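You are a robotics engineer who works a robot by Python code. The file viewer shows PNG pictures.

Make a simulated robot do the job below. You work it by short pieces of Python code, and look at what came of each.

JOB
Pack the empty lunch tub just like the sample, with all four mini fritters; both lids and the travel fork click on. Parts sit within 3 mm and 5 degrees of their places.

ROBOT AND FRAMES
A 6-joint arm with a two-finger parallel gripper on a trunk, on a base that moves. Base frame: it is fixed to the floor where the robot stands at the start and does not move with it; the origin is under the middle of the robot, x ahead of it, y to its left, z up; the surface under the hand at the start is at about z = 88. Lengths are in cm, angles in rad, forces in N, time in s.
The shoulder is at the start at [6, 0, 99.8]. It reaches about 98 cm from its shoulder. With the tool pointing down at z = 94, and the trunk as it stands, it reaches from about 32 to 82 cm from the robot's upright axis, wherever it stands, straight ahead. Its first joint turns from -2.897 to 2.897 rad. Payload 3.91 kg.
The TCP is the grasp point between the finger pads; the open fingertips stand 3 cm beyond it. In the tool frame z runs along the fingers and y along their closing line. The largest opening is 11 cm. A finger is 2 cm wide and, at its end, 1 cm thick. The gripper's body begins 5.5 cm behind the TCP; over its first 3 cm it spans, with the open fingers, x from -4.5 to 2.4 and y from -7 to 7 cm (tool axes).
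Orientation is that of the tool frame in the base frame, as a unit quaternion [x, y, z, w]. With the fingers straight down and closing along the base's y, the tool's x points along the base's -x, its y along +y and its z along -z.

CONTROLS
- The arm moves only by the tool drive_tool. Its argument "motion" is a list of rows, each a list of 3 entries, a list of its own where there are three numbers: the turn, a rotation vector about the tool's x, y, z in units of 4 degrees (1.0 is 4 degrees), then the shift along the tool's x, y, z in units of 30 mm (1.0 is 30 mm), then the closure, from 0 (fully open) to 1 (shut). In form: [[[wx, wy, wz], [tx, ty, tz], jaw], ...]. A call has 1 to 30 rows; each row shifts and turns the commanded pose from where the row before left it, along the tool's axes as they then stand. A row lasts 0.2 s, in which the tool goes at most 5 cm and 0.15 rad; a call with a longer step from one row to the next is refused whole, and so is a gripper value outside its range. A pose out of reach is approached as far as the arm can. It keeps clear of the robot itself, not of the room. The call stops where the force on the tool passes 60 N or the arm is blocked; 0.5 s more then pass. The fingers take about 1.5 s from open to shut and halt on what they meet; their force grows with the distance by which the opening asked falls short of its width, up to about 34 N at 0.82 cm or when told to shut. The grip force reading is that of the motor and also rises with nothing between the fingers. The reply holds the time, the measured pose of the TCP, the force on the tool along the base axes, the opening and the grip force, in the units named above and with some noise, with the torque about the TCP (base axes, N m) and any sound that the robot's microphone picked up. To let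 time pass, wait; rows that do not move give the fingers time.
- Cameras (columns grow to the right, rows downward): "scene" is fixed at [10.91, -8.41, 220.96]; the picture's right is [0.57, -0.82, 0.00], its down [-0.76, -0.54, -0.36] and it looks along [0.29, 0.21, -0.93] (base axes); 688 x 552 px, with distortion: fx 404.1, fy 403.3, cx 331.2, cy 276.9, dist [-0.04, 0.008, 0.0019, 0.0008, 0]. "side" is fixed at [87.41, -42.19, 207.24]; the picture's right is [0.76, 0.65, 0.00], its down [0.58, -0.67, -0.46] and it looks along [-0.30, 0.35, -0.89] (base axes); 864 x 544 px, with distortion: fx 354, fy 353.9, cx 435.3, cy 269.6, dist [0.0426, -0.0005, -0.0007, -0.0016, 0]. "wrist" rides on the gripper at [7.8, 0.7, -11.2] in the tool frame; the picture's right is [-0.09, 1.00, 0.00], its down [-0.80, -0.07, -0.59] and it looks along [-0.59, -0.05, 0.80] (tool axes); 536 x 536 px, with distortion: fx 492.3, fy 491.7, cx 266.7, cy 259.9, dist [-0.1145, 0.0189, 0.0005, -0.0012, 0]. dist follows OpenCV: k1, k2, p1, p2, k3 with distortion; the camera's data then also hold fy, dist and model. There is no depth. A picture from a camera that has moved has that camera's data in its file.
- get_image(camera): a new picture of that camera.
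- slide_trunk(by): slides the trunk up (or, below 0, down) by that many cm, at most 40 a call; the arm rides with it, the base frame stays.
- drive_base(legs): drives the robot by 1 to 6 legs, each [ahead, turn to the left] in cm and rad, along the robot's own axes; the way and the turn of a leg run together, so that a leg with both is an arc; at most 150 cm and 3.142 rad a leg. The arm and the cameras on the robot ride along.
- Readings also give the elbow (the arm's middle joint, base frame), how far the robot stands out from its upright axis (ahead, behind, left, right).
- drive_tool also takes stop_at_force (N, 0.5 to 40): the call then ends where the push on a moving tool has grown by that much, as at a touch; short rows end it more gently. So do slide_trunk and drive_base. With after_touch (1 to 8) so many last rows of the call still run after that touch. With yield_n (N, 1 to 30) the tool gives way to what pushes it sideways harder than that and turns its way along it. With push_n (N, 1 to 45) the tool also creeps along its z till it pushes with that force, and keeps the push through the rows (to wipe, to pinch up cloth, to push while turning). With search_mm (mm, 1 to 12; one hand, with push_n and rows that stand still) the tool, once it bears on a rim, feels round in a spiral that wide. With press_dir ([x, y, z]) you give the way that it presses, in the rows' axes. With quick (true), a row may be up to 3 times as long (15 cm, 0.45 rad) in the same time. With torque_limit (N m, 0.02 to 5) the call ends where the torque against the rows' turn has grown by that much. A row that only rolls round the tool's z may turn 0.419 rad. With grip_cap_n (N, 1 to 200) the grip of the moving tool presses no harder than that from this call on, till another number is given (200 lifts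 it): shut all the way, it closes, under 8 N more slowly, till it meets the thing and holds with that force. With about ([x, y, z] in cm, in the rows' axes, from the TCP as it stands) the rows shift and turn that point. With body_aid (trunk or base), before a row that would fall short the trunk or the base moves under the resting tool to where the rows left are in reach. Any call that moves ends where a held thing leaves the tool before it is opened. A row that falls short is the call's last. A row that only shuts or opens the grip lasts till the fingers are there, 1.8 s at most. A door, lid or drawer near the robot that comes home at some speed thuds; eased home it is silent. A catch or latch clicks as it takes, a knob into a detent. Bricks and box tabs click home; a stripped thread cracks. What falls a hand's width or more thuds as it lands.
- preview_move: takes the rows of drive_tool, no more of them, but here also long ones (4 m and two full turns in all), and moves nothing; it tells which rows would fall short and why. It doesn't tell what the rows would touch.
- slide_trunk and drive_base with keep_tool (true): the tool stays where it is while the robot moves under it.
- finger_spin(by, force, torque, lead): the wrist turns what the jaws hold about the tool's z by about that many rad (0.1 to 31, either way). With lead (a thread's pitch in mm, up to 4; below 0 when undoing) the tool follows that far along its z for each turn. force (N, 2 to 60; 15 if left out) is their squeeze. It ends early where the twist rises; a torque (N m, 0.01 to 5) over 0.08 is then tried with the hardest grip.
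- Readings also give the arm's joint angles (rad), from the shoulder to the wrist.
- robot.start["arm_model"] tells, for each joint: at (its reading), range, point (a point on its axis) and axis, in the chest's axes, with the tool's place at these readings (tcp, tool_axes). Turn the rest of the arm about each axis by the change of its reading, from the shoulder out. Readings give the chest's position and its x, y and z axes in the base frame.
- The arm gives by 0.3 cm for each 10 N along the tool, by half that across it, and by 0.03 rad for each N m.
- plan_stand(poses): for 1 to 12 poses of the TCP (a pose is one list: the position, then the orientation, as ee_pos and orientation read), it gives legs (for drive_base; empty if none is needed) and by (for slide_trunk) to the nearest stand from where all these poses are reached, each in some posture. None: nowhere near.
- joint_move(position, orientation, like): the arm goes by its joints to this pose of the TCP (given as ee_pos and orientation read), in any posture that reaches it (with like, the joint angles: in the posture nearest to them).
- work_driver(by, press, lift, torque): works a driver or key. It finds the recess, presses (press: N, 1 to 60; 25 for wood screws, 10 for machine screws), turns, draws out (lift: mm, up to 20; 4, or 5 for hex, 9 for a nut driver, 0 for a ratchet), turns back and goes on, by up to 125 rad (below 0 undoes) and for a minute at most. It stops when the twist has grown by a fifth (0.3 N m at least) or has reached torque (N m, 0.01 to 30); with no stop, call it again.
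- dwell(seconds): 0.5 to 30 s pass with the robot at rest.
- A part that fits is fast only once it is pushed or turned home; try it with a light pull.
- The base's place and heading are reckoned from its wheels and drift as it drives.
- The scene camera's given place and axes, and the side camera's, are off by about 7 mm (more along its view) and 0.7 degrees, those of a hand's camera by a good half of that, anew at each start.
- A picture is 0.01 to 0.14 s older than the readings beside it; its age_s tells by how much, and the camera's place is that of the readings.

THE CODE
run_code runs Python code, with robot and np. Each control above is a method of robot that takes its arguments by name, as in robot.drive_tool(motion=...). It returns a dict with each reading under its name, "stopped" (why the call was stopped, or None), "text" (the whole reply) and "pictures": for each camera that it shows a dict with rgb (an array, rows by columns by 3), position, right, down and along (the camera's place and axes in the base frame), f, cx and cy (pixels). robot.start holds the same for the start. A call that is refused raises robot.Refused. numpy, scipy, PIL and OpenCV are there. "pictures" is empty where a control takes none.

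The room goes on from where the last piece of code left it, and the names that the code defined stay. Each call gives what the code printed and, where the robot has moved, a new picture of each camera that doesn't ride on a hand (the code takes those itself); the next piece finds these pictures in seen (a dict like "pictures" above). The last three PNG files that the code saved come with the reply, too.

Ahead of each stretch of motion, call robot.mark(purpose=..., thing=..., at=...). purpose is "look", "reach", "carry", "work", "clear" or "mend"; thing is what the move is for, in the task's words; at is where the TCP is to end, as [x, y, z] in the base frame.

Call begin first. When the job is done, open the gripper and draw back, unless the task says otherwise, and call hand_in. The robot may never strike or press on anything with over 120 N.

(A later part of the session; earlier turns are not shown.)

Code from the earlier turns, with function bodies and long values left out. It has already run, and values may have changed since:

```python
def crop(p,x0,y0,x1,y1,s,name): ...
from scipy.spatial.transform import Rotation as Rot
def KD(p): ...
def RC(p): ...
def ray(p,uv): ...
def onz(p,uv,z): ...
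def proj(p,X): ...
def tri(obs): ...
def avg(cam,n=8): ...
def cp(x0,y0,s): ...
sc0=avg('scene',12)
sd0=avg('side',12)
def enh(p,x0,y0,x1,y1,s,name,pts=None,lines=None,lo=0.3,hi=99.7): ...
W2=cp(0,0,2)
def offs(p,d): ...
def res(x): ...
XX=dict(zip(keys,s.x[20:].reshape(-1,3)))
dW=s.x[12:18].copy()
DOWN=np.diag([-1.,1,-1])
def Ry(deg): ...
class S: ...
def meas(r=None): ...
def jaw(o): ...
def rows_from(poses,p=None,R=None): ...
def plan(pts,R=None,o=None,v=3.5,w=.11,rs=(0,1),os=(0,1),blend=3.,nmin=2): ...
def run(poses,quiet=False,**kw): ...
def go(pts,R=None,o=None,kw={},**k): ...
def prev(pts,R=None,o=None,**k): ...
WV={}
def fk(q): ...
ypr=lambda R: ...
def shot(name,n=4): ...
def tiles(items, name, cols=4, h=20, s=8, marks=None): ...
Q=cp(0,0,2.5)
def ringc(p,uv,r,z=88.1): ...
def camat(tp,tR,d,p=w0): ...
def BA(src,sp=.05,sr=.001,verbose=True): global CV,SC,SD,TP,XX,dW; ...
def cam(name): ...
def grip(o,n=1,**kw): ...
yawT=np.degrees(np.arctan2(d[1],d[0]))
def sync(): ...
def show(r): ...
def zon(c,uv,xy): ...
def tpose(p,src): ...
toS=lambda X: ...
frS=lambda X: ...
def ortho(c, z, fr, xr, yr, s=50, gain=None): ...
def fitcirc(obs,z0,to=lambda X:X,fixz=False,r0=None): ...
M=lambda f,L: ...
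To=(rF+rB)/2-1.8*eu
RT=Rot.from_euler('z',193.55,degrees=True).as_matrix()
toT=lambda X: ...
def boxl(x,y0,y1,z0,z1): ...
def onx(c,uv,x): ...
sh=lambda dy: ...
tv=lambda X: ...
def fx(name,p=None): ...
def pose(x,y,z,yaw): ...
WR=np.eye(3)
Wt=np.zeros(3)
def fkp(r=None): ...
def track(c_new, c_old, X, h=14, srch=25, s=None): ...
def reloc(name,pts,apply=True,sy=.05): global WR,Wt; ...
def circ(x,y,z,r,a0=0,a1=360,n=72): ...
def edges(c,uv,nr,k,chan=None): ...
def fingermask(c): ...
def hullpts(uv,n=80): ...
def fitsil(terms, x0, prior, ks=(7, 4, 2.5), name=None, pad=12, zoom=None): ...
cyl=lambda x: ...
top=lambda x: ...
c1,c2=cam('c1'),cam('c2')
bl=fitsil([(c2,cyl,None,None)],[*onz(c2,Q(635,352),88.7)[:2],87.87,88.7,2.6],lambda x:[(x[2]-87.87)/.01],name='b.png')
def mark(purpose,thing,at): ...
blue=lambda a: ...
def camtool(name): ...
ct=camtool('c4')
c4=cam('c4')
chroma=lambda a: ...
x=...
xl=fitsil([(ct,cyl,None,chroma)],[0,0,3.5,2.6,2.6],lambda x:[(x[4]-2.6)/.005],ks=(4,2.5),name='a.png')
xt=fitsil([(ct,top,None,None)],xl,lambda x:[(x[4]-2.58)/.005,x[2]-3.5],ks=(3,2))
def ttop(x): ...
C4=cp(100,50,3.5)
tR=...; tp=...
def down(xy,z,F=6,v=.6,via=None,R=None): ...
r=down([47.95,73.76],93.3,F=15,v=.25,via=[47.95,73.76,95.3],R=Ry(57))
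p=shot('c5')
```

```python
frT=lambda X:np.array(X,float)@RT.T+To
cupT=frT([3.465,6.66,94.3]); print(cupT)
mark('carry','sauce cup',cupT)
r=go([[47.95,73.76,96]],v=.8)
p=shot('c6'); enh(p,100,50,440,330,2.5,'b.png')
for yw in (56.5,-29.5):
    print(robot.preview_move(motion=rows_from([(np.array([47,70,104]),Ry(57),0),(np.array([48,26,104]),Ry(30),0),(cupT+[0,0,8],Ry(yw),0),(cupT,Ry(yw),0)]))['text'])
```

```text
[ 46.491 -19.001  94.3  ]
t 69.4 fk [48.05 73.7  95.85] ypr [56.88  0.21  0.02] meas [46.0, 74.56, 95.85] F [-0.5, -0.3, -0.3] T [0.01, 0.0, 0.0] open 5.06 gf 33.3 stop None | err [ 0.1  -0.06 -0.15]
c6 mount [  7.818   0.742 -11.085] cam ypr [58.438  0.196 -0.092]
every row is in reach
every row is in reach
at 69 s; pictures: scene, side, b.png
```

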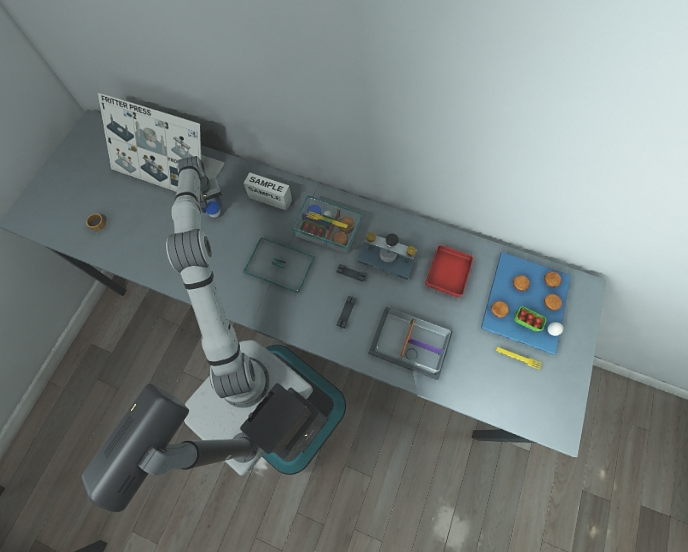

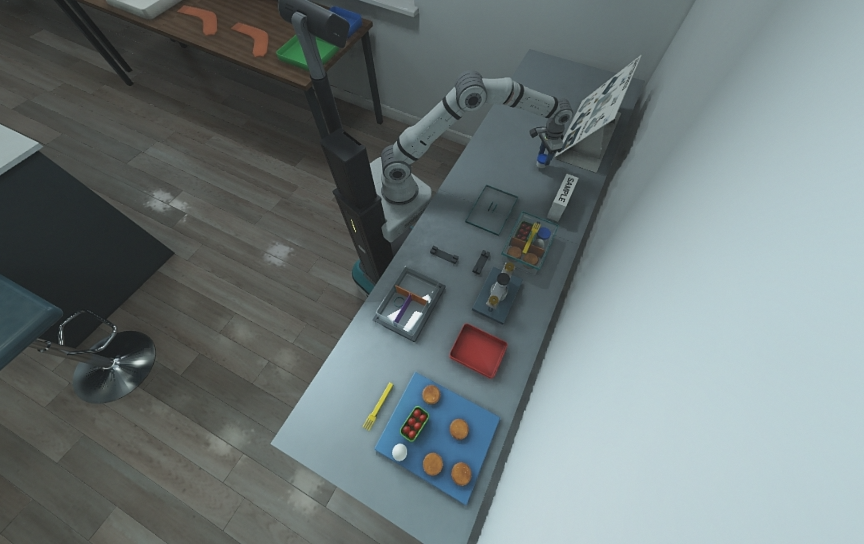

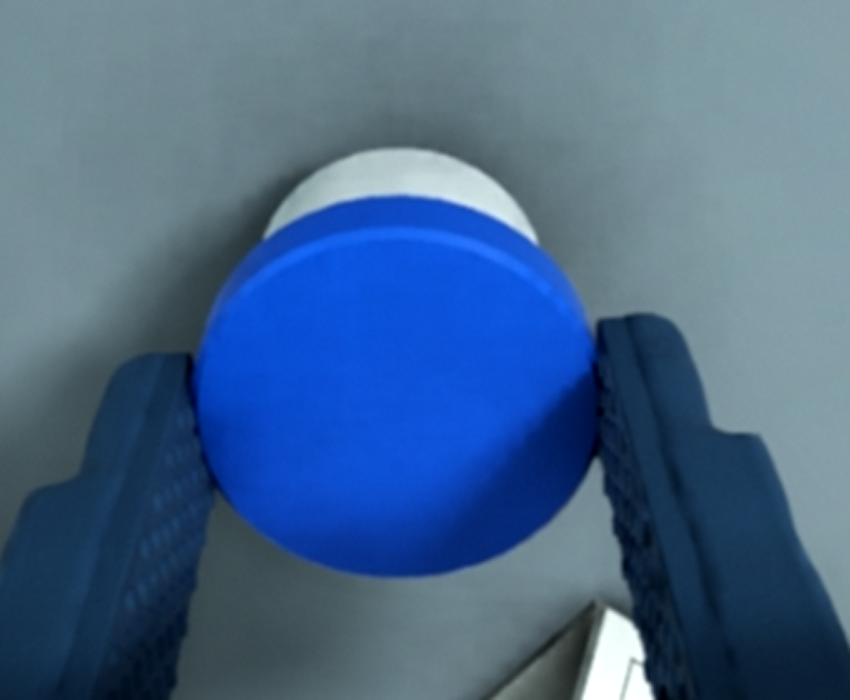

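```python
r=go([[47.95,73.76,103.5],[cupT[0],cupT[1],103.5],[cupT[0],cupT[1],101.2]],Ry(56.5),v=4,blend=5)
p=shot('c7'); c=cam('c7')
TK=['ribE1','ribE2','ribF1','ribF2','ribB1','ribB2','ring','oi_f','oi_b','fr_fl','fr_bl','fr_br','jFLo']
enh(p,0,0,536,400,2.5,'b.png',pts=[proj(c,XX[k]) for k in TK])
```

```text
t 75.3 fk [ 46.76 -18.88 101.13] ypr [56.44 -0.06  0.19] meas [47.36, -17.94, 101.14] F [0.0, -0.3, -0.2] T [0.04, 0.03, 0.01] open 5.06 gf 34.3 stop None | err [ 0.26  0.12 -0.07]
c7 mount [  7.866   0.683 -11.015] cam ypr [58.117 -0.039  0.164]
at 75 s; pictures: scene, side, b.png
```

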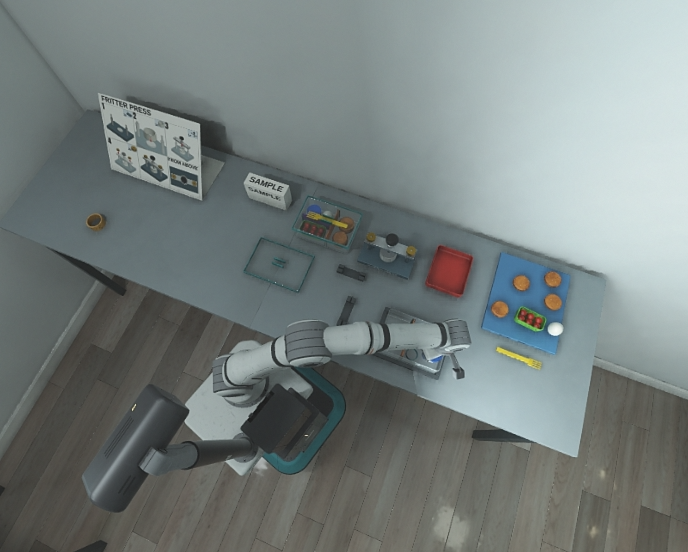

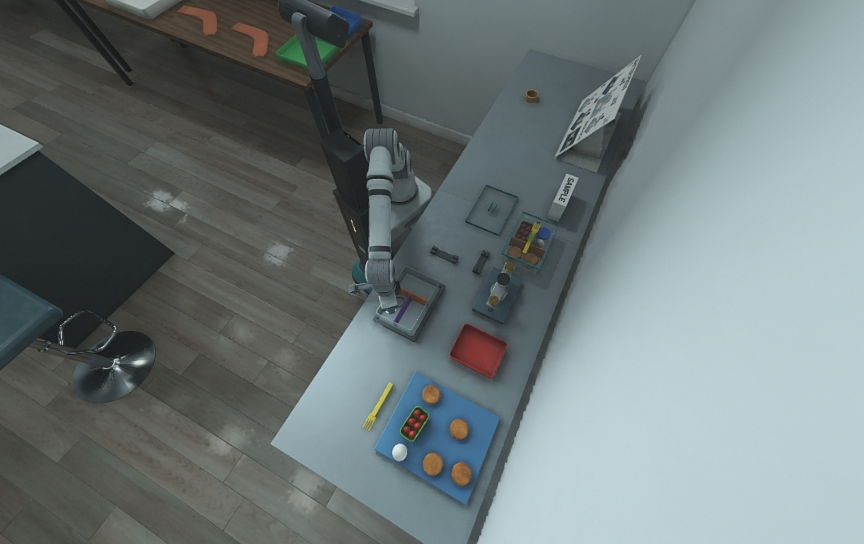

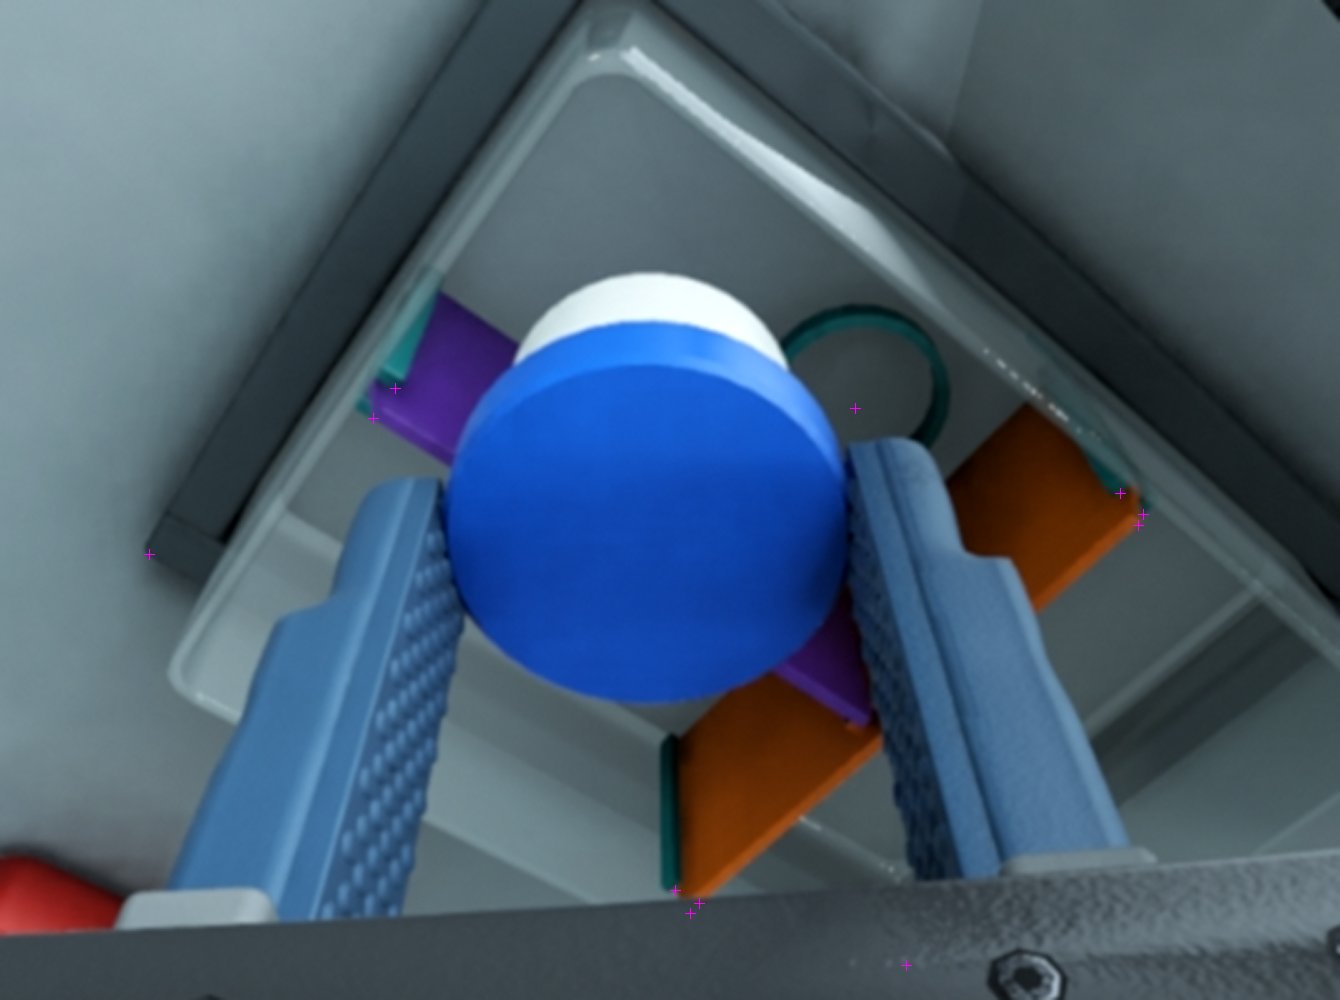

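```python
TA=tiles([('c7',Q(380,395)),('c7',Q(1125,505)),('c7',Q(685,880)),('c7',Q(160,545)),('c7',Q(860,720)),('w13',W2(500,85)),('w13',W2(546,550)),('c7',Q(605,65))],'a.png')
```

```text
at 75 s; pictures: a.png
```

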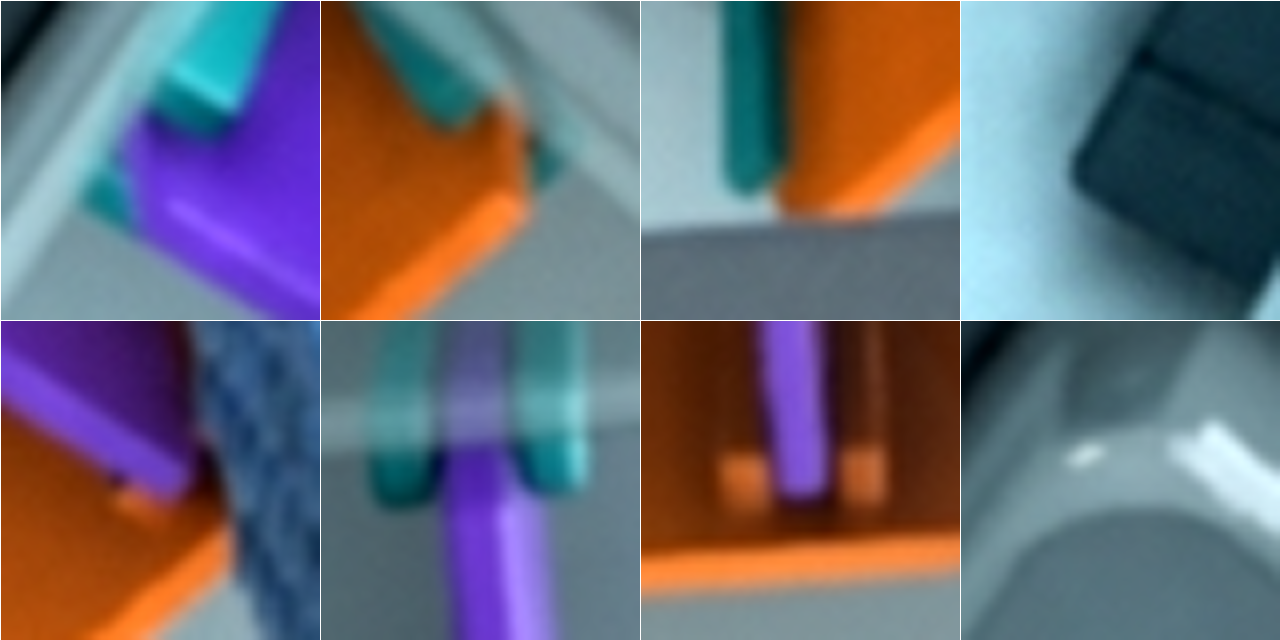

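```python
reloc('w13',[(XX['ribE2'],TA(402,452)),(XX['ribE1'],TA(552,440))],apply=False,sy=.001)
XX['pi_e']=onz(CV['w13'],TA(473,505),93.76); XX['pi_o']=onz(CV['w13'],TA(803,500),93.76); print(toT(XX['pi_e']),toT(XX['pi_o']))
reloc('c7',[(XX['pi_e'],TA(152,214)),(XX['pi_o'],TA(182,492)),(XX['oi_f'],TA(514,202)),(XX['ribE1'],TA(192,108)),(XX['ribB1'],TA(754,178)),(XX['fr_br'],TA(1069,184))],sy=.002)
def rrect(a,b,r,z,c=(0,0)):
    L=[]
    for sx,sy,a0 in((1,1,0),(-1,1,90),(-1,-1,180),(1,-1,270)): L.append(circ(c[0]+sx*(a-r),c[1]+sy*(b-r),z,r,a0,a0+99,11))
    L=np.vstack(L+[L[0][:1]]); return np.vstack([np.linspace(L[i],L[i+1],8) for i in range(len(L)-1)])
def seg(a,b): return np.linspace(a,b,20)
def tublines(c):
    L=[rrect(6.8,10.1,.7,94.3),seg([6.3,-1.78,93.76],[-6.3,-1.78,93.76]),seg([0,-1.2,93.76],[0,9.55,93.76]),circ(3.465,1.42,88.55,1.8),rrect(8.44,11.72,.01,89.04)]
    return [proj(c,frT(l)) for l in L]
enh(WV['c7'],0,0,536,400,2.5,'b.png',lines=tublines(CV['c7']))
tp,tR=fkp(); xl=fitsil([(camtool('c7'),cyl,None,chroma)],[0.1,0,3.3,2.4,2.6],lambda x:[(x[4]-2.6)/.005],ks=(3,2.5))
print('lid in tub frame',toT(tp+tR@[xl[0],xl[1],3]),'cmd',toT(S.p))
```

```text
reloc d [0.11  0.107 0.001] deg [-0. -0.  0.] res [[-0.0, 0.1], [0.0, -0.1]]
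[-0.026  9.591 93.76 ] [-0.011 -1.294 93.76 ]
reloc d [0.033 0.176 0.028] deg [-0.007  0.01   0.03 ] res [[0.1, 1.6], [0.3, 0.8], [-0.1, -0.3], [-0.3, -0.1], [0.2, -0.2], [-0.0, -1.9]]
fit [0.075 0.    3.323 2.418 2.6  ] med px 0.1785664146000272 n [58]
lid in tub frame [ 3.166  6.483 98.13 ] cmd [  3.391   6.497 101.2  ]
at 75 s; pictures: b.png
```

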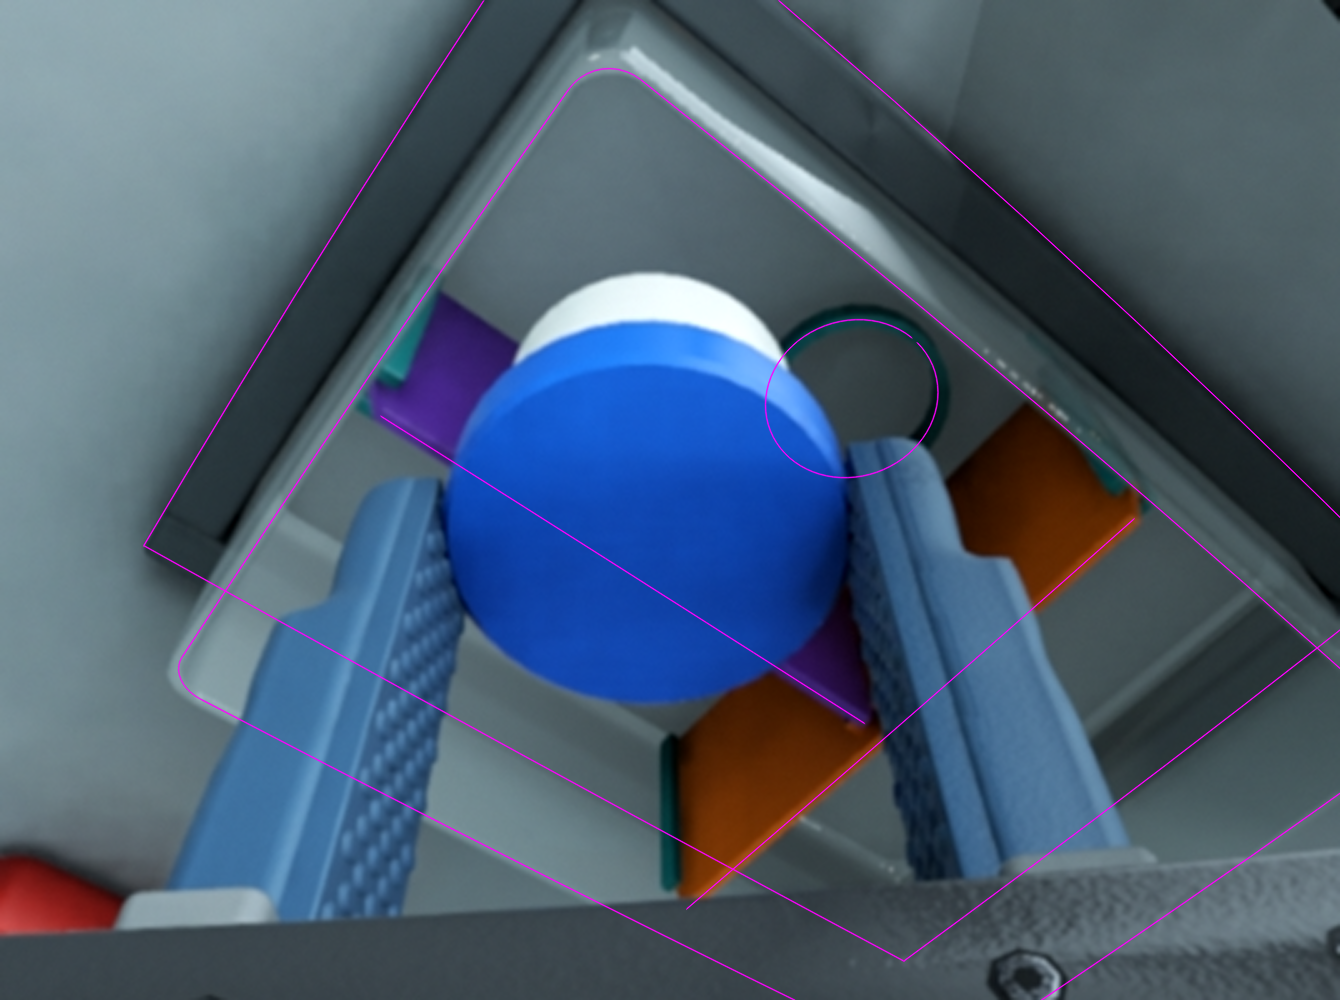

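```python
r=go([frT([3.58,6.66,100.3]),frT([3.58,6.66,97.9])],v=1,blend=.4)
p=shot('c8'); c=cam('c8')
def auto(name,old,keys,apply=True,srch=10,thr=.85,h=12):
    c=cam(name); m=fingermask(c); pts=[]
    for k in keys:
        X=XX[k] if isinstance(k,str) else k; uv=proj(c,X)
        if uv.min()>8 and uv.max()<527 and not m[int(uv[1]),int(uv[0])]:
            q,s_=track(c,CV[old],X,h=h,srch=srch)
            if s_>thr: pts.append((X,q))
            else: print('low',k,s_)
    return reloc(name,pts,apply,sy=.002)
auto('c8','c7',['pi_e','oi_f','fr_br',frT([6.7,10,94.3]),frT([-6.7,10,94.3])])
tp,tR=fkp(); print('lid in tub frame',toT(tp+tR@[xl[0],xl[1],3]),'tips',toT(tp+tR@[0,0,3]),'cmd',toT(S.p))
enh(p,0,0,536,400,2,'b.png',lines=tublines(CV['c8']))
```

```text
t 76.5 fk [ 46.55 -19.05  97.76] ypr [56.48 -0.06  0.19] meas [47.22, -18.31, 97.83] F [-0.5, -0.8, -0.3] T [0.01, -0.01, -0.01] open 5.06 gf 33.6 stop None | err [ 0.17 -0.03 -0.14]
c8 mount [  8.007   0.76  -11.035] cam ypr [58.071 -0.013  0.177]
reloc d [-0.015 -0.049  0.038] deg [-0.01  -0.008  0.036] res [[0.4, -0.3], [-0.4, 0.2], [-0.0, 0.3], [0.0, -0.3]]
lid in tub frame [ 3.505  6.811 94.758] tips [ 3.45   6.761 94.758] cmd [ 3.606  6.704 97.9  ]
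at 77 s; pictures: scene, side, b.png
```

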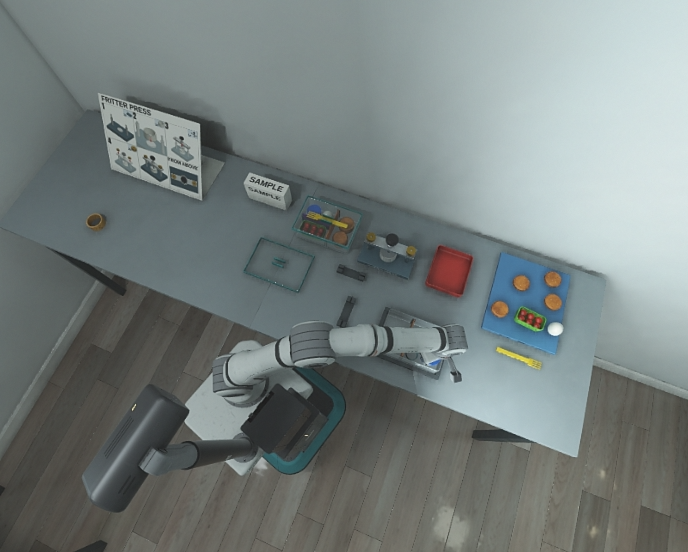

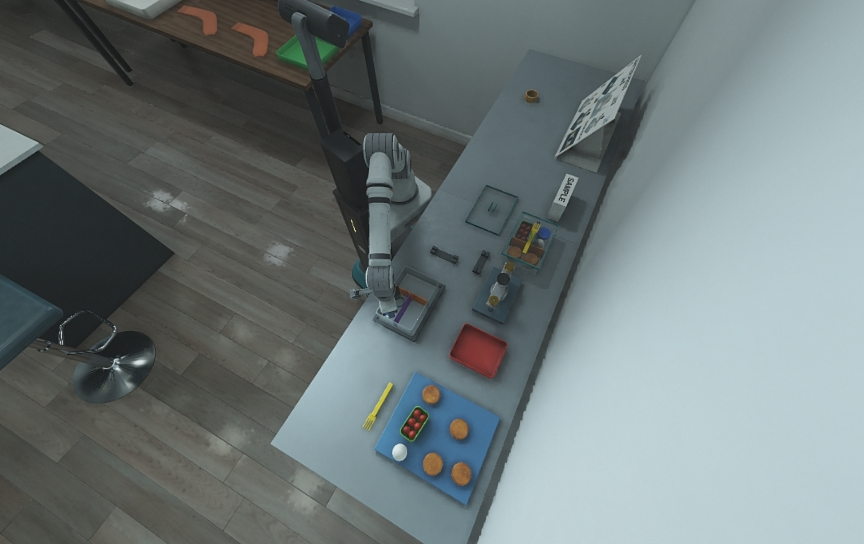

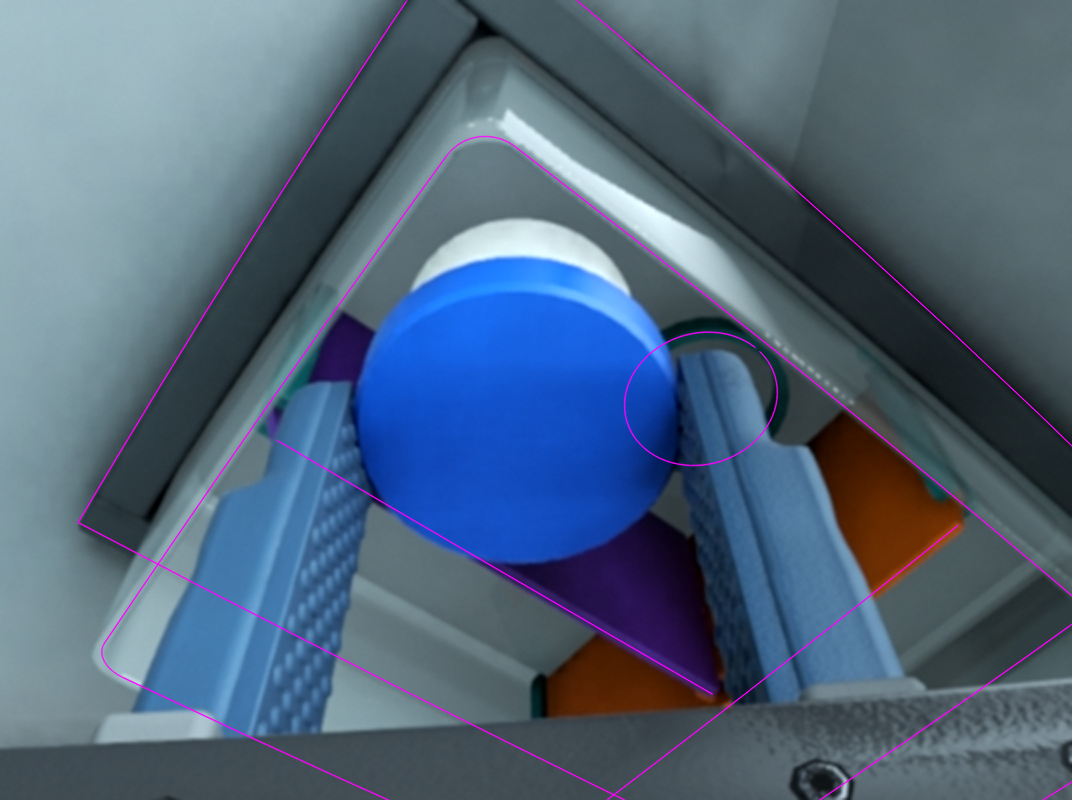

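```python
q=frT([3.55,6.54,0])
r=down(q,93.9,F=4,v=.5,via=[q[0],q[1],97.6])
p=shot('c9'); auto('c9','c8',['oi_f','fr_br',frT([6.7,10,94.3]),frT([-6.7,10,94.3]),frT([7.2,10.5,89.04])])
tp,tR=fkp(); print('lid in tub frame',toT(tp+tR@[xl[0],xl[1],2.4]),'tips',toT(tp+tR@[0,0,3]),'cmd',toT(S.p))
enh(p,0,0,536,400,2,'b.png',lines=tublines(CV['c9']))
```

```text
t 78.8 fk [ 46.62 -19.    94.66] ypr [56.57 -0.03  0.09] meas [47.18, -18.3, 94.68] F [0.6, -0.5, 0.6] T [-0.01, -0.02, 0.03] open 5.06 gf 34.0 stop stopped in row 9: the force on the tool changed by as much as was asked; the commanded pose now lies on the row's line, as far along as the tool got | err [ 0.24 -0.1   0.76]
    stopped in row 9 the force on the tool changed by as much as was asked; the commanded pose now lies on the row's line, as far along as the tool got
c9 mount [  7.779   0.831 -11.122] cam ypr [58.079 -0.113 -0.002]
reloc d [-0.043  0.024  0.071] deg [-0.01   0.002  0.004] res [[0.5, -0.3], [-0.5, -0.3], [-0.2, 0.3], [0.1, 0.2]]
lid in tub frame [ 3.436  6.706 92.263] tips [ 3.381  6.654 91.663] cmd [ 3.587  6.506 94.613]
at 79 s; pictures: scene, side, b.png
```

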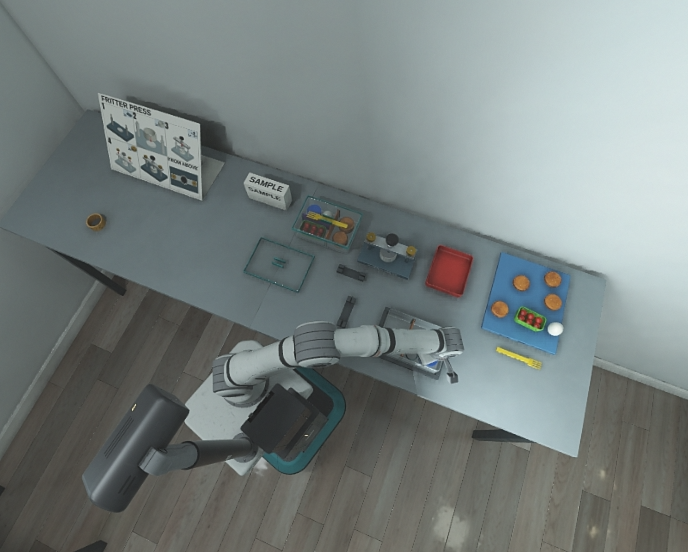

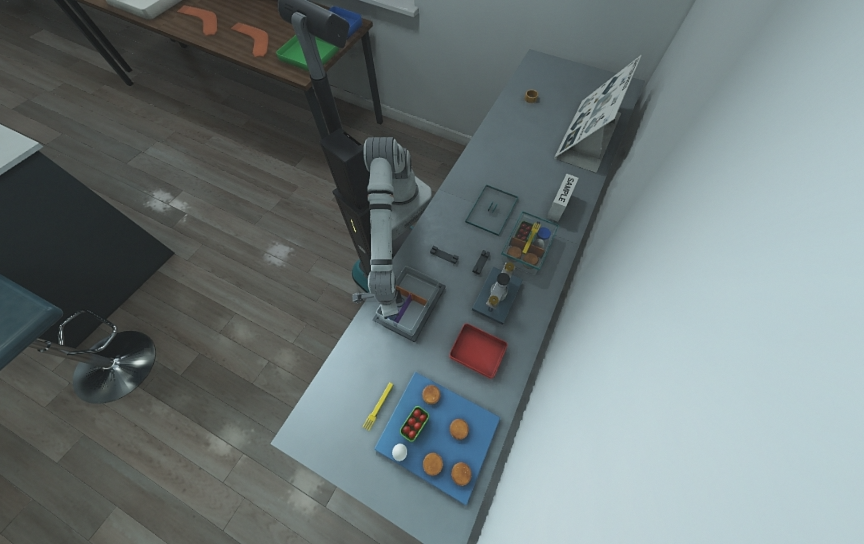

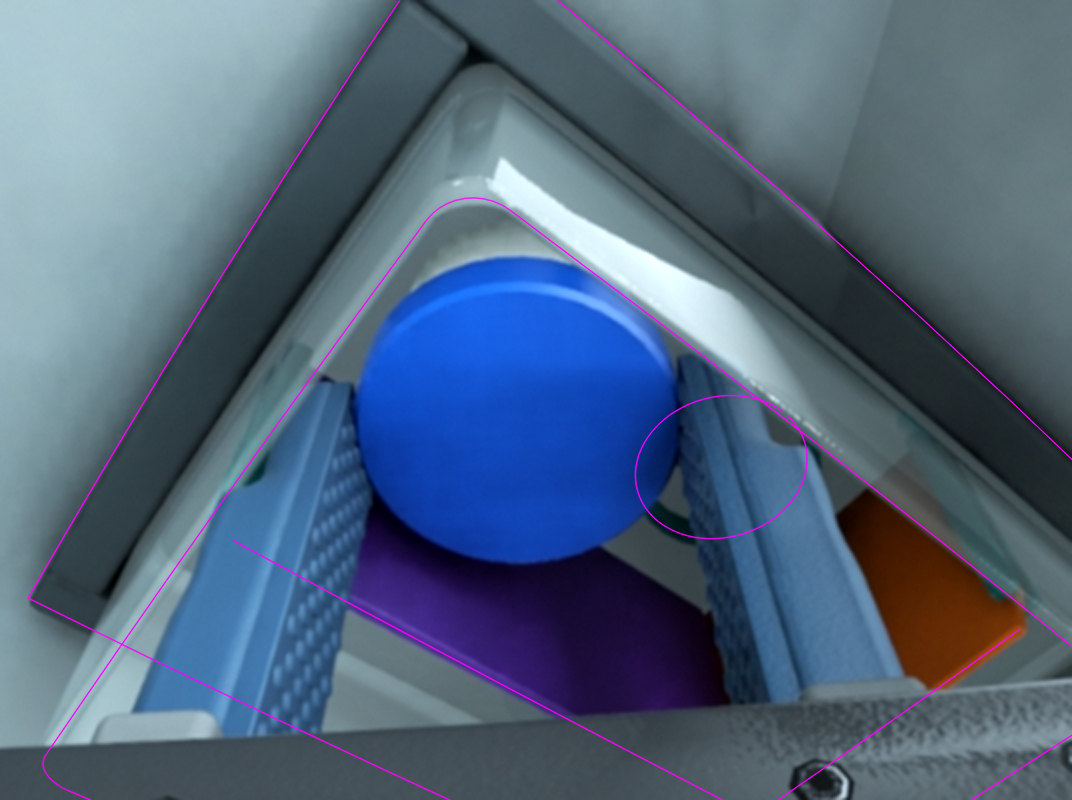

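```python
mark('clear','sauce cup',S.p+[0,0,6])
r=grip(5.42,2)
r=go([S.p+[0,0,6]],v=1.5)
p=shot('c10'); auto('c10','c8',['pi_e','oi_f','fr_br',frT([6.7,10,94.3]),frT([-6.7,10,94.3]),frT([7.2,10.5,89.04])])
x=fitsil([(CV['c10'],top,None,None)],[*frT([3.45,6.7,0])[:2],91,92,2.58],lambda x:[(x[4]-2.58)/.005,x[2]-91],ks=(4,2)); print(toT(x[[0,1,3]]))
enh(p,0,0,536,400,2,'b.png',lines=tublines(CV['c10'])+[proj(CV['c10'],frT(circ(3.467,6.714,92.01,2.58)))])
```

```text
t 79.5 fk [ 46.54 -18.93  94.61] ypr [56.58 -0.04  0.13] meas [47.16, -18.29, 94.68] F [-0.2, 0.4, 1.2] T [-0.01, -0.03, -0.01] open 5.45 gf 0.0 stop None | err [ 0.2  -0.05 -0.  ]
    mean force [0.27, -0.35, 0.62]
t 81.2 fk [ 46.59 -19.   100.62] ypr [56.58 -0.05  0.14] meas [47.26, -18.25, 100.73] F [0.4, -0.2, 0.4] T [-0.03, 0.01, 0.02] open 5.45 gf 0.1 stop None | err [ 0.25 -0.12  0.01]
c10 mount [  7.986   0.785 -11.113] cam ypr [58.063 -0.103  0.026]
low pi_e 0.54926467
reloc d [-0.1    0.054  0.149] deg [-0.005 -0.028 -0.337] res [[-0.0, -0.0], [-1.2, 1.2], [0.6, 0.0], [-0.1, -0.4]]
fit [ 46.397 -19.033  91.     92.178   2.58 ] med px 0.189867382206387 n [75]
[ 3.564  6.669 92.178]
at 81 s; pictures: scene, side, b.png
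```

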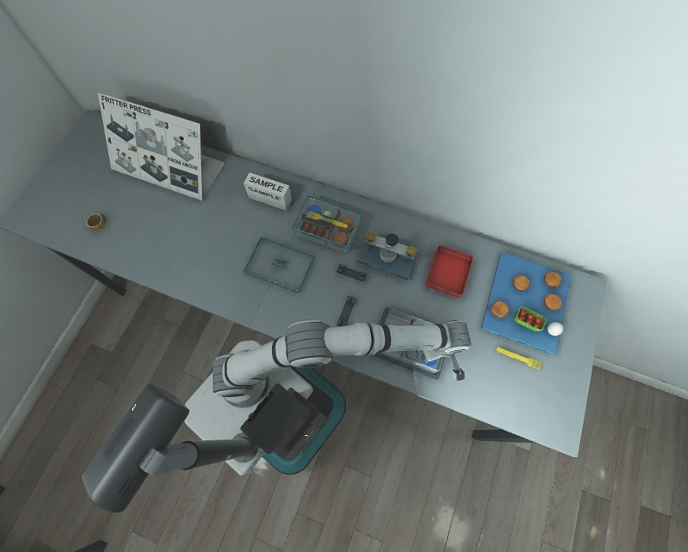

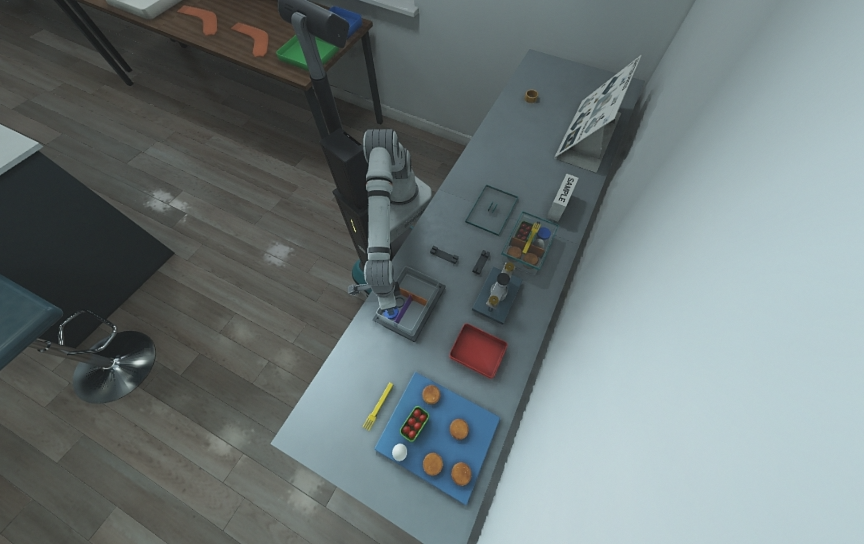

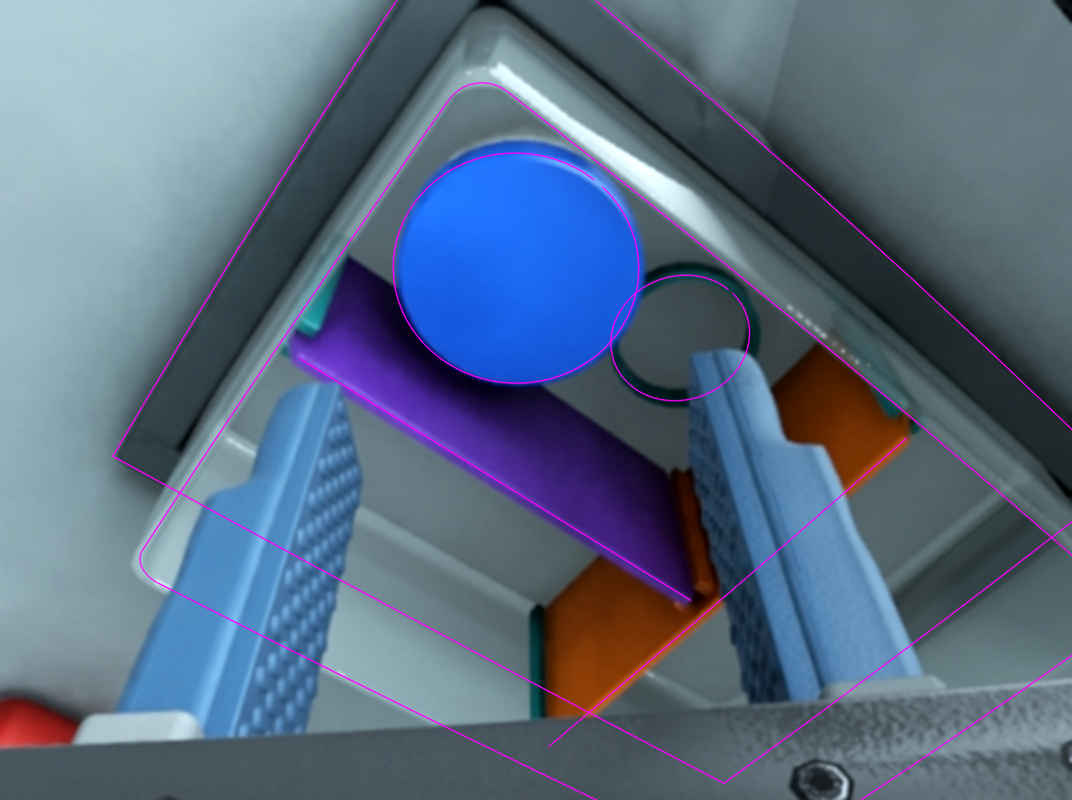

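```python
mark('reach','egg',[78.6,-48.5,93])
r=robot.drive_base(legs=[[-59,0],[0,-1.13]],keep_tool=True); S.last=r; show(r); print(r['robot x, y, heading'],r['chest position'],r['joint angles'])
sync(); p=shot('b1'); enh(p,0,0,536,400,2,'b.png',lines=tublines(cam('b1')))
```

```text
t 102.7 fk [ 46.55 -17.7  100.62] ypr [56.52  0.2   0.03] meas [47.27, -17.17, 100.54] F [0.5, -1.1, 0.1] T [0.0, 0.01, 0.0] open 5.45 gf 0.1 stop None | err [0.31 1.13 0.  ]
[4.05, -35.2, 0.429] [3.99, -35.07, 99.89] [0.038, 0.117, 0.0, 2.059, -0.002, 0.969, -0.627]
b1 mount [  7.968   0.85  -11.214] cam ypr [58.275  0.146 -0.075]
at 103 s; pictures: scene, side, b.png
```

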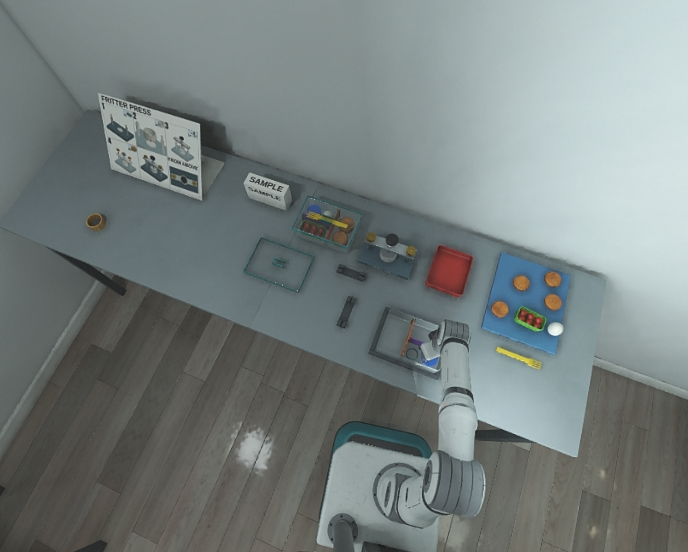

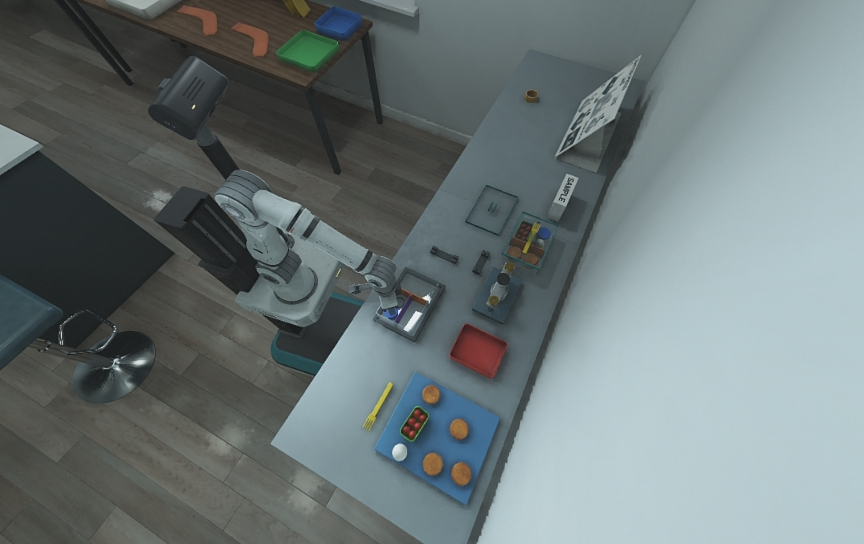

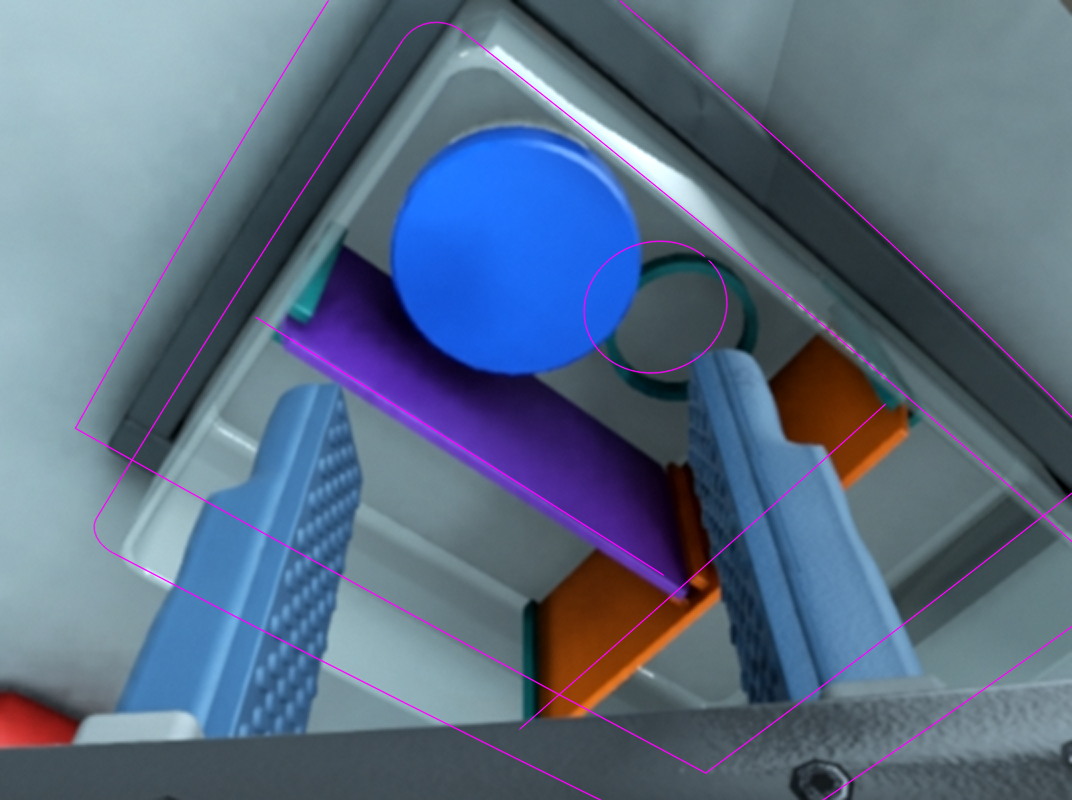

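```python
def auto(name,old,keys,apply=True,srch=10,thr=.85,h=12,sy=.002):
    c=cam(name); m=fingermask(c); pts=[]
    for k in keys:
        X=XX[k] if isinstance(k,str) else k; uv=proj(c,X)
        if uv.min()>8 and uv.max()<527 and not m[int(uv[1]),int(uv[0])]:
            q,s_=track(c,CV[old],X,h=h,srch=srch)
            if s_>thr: pts.append((X,q))
            else: print('low',k,s_)
    return reloc(name,pts,apply,sy=sy)
K0=['pi_e','oi_f','fr_br',frT([6.7,10,94.3]),frT([-6.7,10,94.3]),frT([-6.3,-1.5,88.2])]
auto('b1','c10',K0,srch=30,sy=.05)
def basepose():
    r=S.last; c=WR@np.array(r['chest position'])+Wt; ax=WR@np.array(r['chest axes'][0]); return c,ax
def reachrep(c,ax):
    sh=c+6*ax; print('centre',tv(c)[:2],'heading to v',np.degrees(np.arctan2(ax[1],ax[0]))-yawT,'shoulder',tv(sh)[:2])
    print({k:round(float(np.linalg.norm((np.array(q)-sh)[:2])),1) for k,q in dict(f4=XX['f4'],f3=XX['f3'],lid=(XX['lid_fl']+XX['lid_br'])/2,ring=XX['ring'],fr=frT([3.15,-6.05,0]),fork=frT([0,-5,0])).items()})
    ay=np.array([-ax[1],ax[0],0]); print('chest v max',[round(float(tv(c+a*ax+b*ay)[0]),1) for a,b in [(17.3,21.6),(17.3,-13)]])
c,ax=basepose(); reachrep(c,ax); reachrep(c+13*ax,ax)
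```

```text
reloc d [ 0.069 -0.918  0.095] deg [ 0.002 -0.005  0.152] res [[0.1, -0.3], [0.1, 0.2], [-0.0, 0.5], [-0.2, 0.1], [0.1, -0.3]]
centre [ -5.636 -34.981] heading to v 9.307942526212452 shoulder [  0.285 -34.011]
{'f4': 87.6, 'f3': 80.3, 'lid': 83.1, 'ring': 41.6, 'fr': 44.3, 'fork': 46.9}
chest v max [7.9, 13.5]
centre [  7.193 -32.879] heading to v 9.307942526212452 shoulder [ 13.115 -31.908]
{'f4': 76.3, 'f3': 69.4, 'lid': 73.7, 'ring': 28.7, 'fr': 31.8, 'fork': 34.2}
chest v max [20.8, 26.4]
at 103 s; pictures: none, as the robot has not moved
```

```python
r=robot.drive_base(legs=[[0,-0.125],[14.8,0]]); S.last=r; show(r); print(r['robot x, y, heading'],r['chest position'],r['joint angles'])
sync(); c,ax=basepose(); reachrep(c,ax)
p=shot('b2'); enh(p,0,0,536,400,2,'b.png',lines=tublines(cam('b2')))
enh(sd0,380,380,480,495,9,'a.png'); enh(sc0,485,265,575,345,11,'c.png')
```

```text
t 104.9 fk [ 62.11 -20.81 100.61] ypr [49.09  0.08 -0.06] meas [63.0, -19.02, 100.75] F [0.6, 0.0, 0.2] T [0.0, 0.01, -0.02] open 5.45 gf 0.1 stop None | err [15.49 -2.2  -0.01]
[17.94, -30.71, 0.296] [17.54, -30.93, 99.77] [0.038, 0.115, 0.0, 2.059, -0.002, 0.969, -0.627]
centre [  8.526 -34.554] heading to v 1.7227998246082983 shoulder [ 14.523 -34.373]
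{'f4': 74.1, 'f3': 67.1, 'lid': 75.0, 'ring': 28.2, 'fr': 31.9, 'fork': 34.0}
chest v max [25.2, 26.2]
b2 mount [  7.931   0.91  -10.975] cam ypr [50.648  0.136 -0.049]
at 105 s; pictures: scene, side, b.png, a.png, c.png
```

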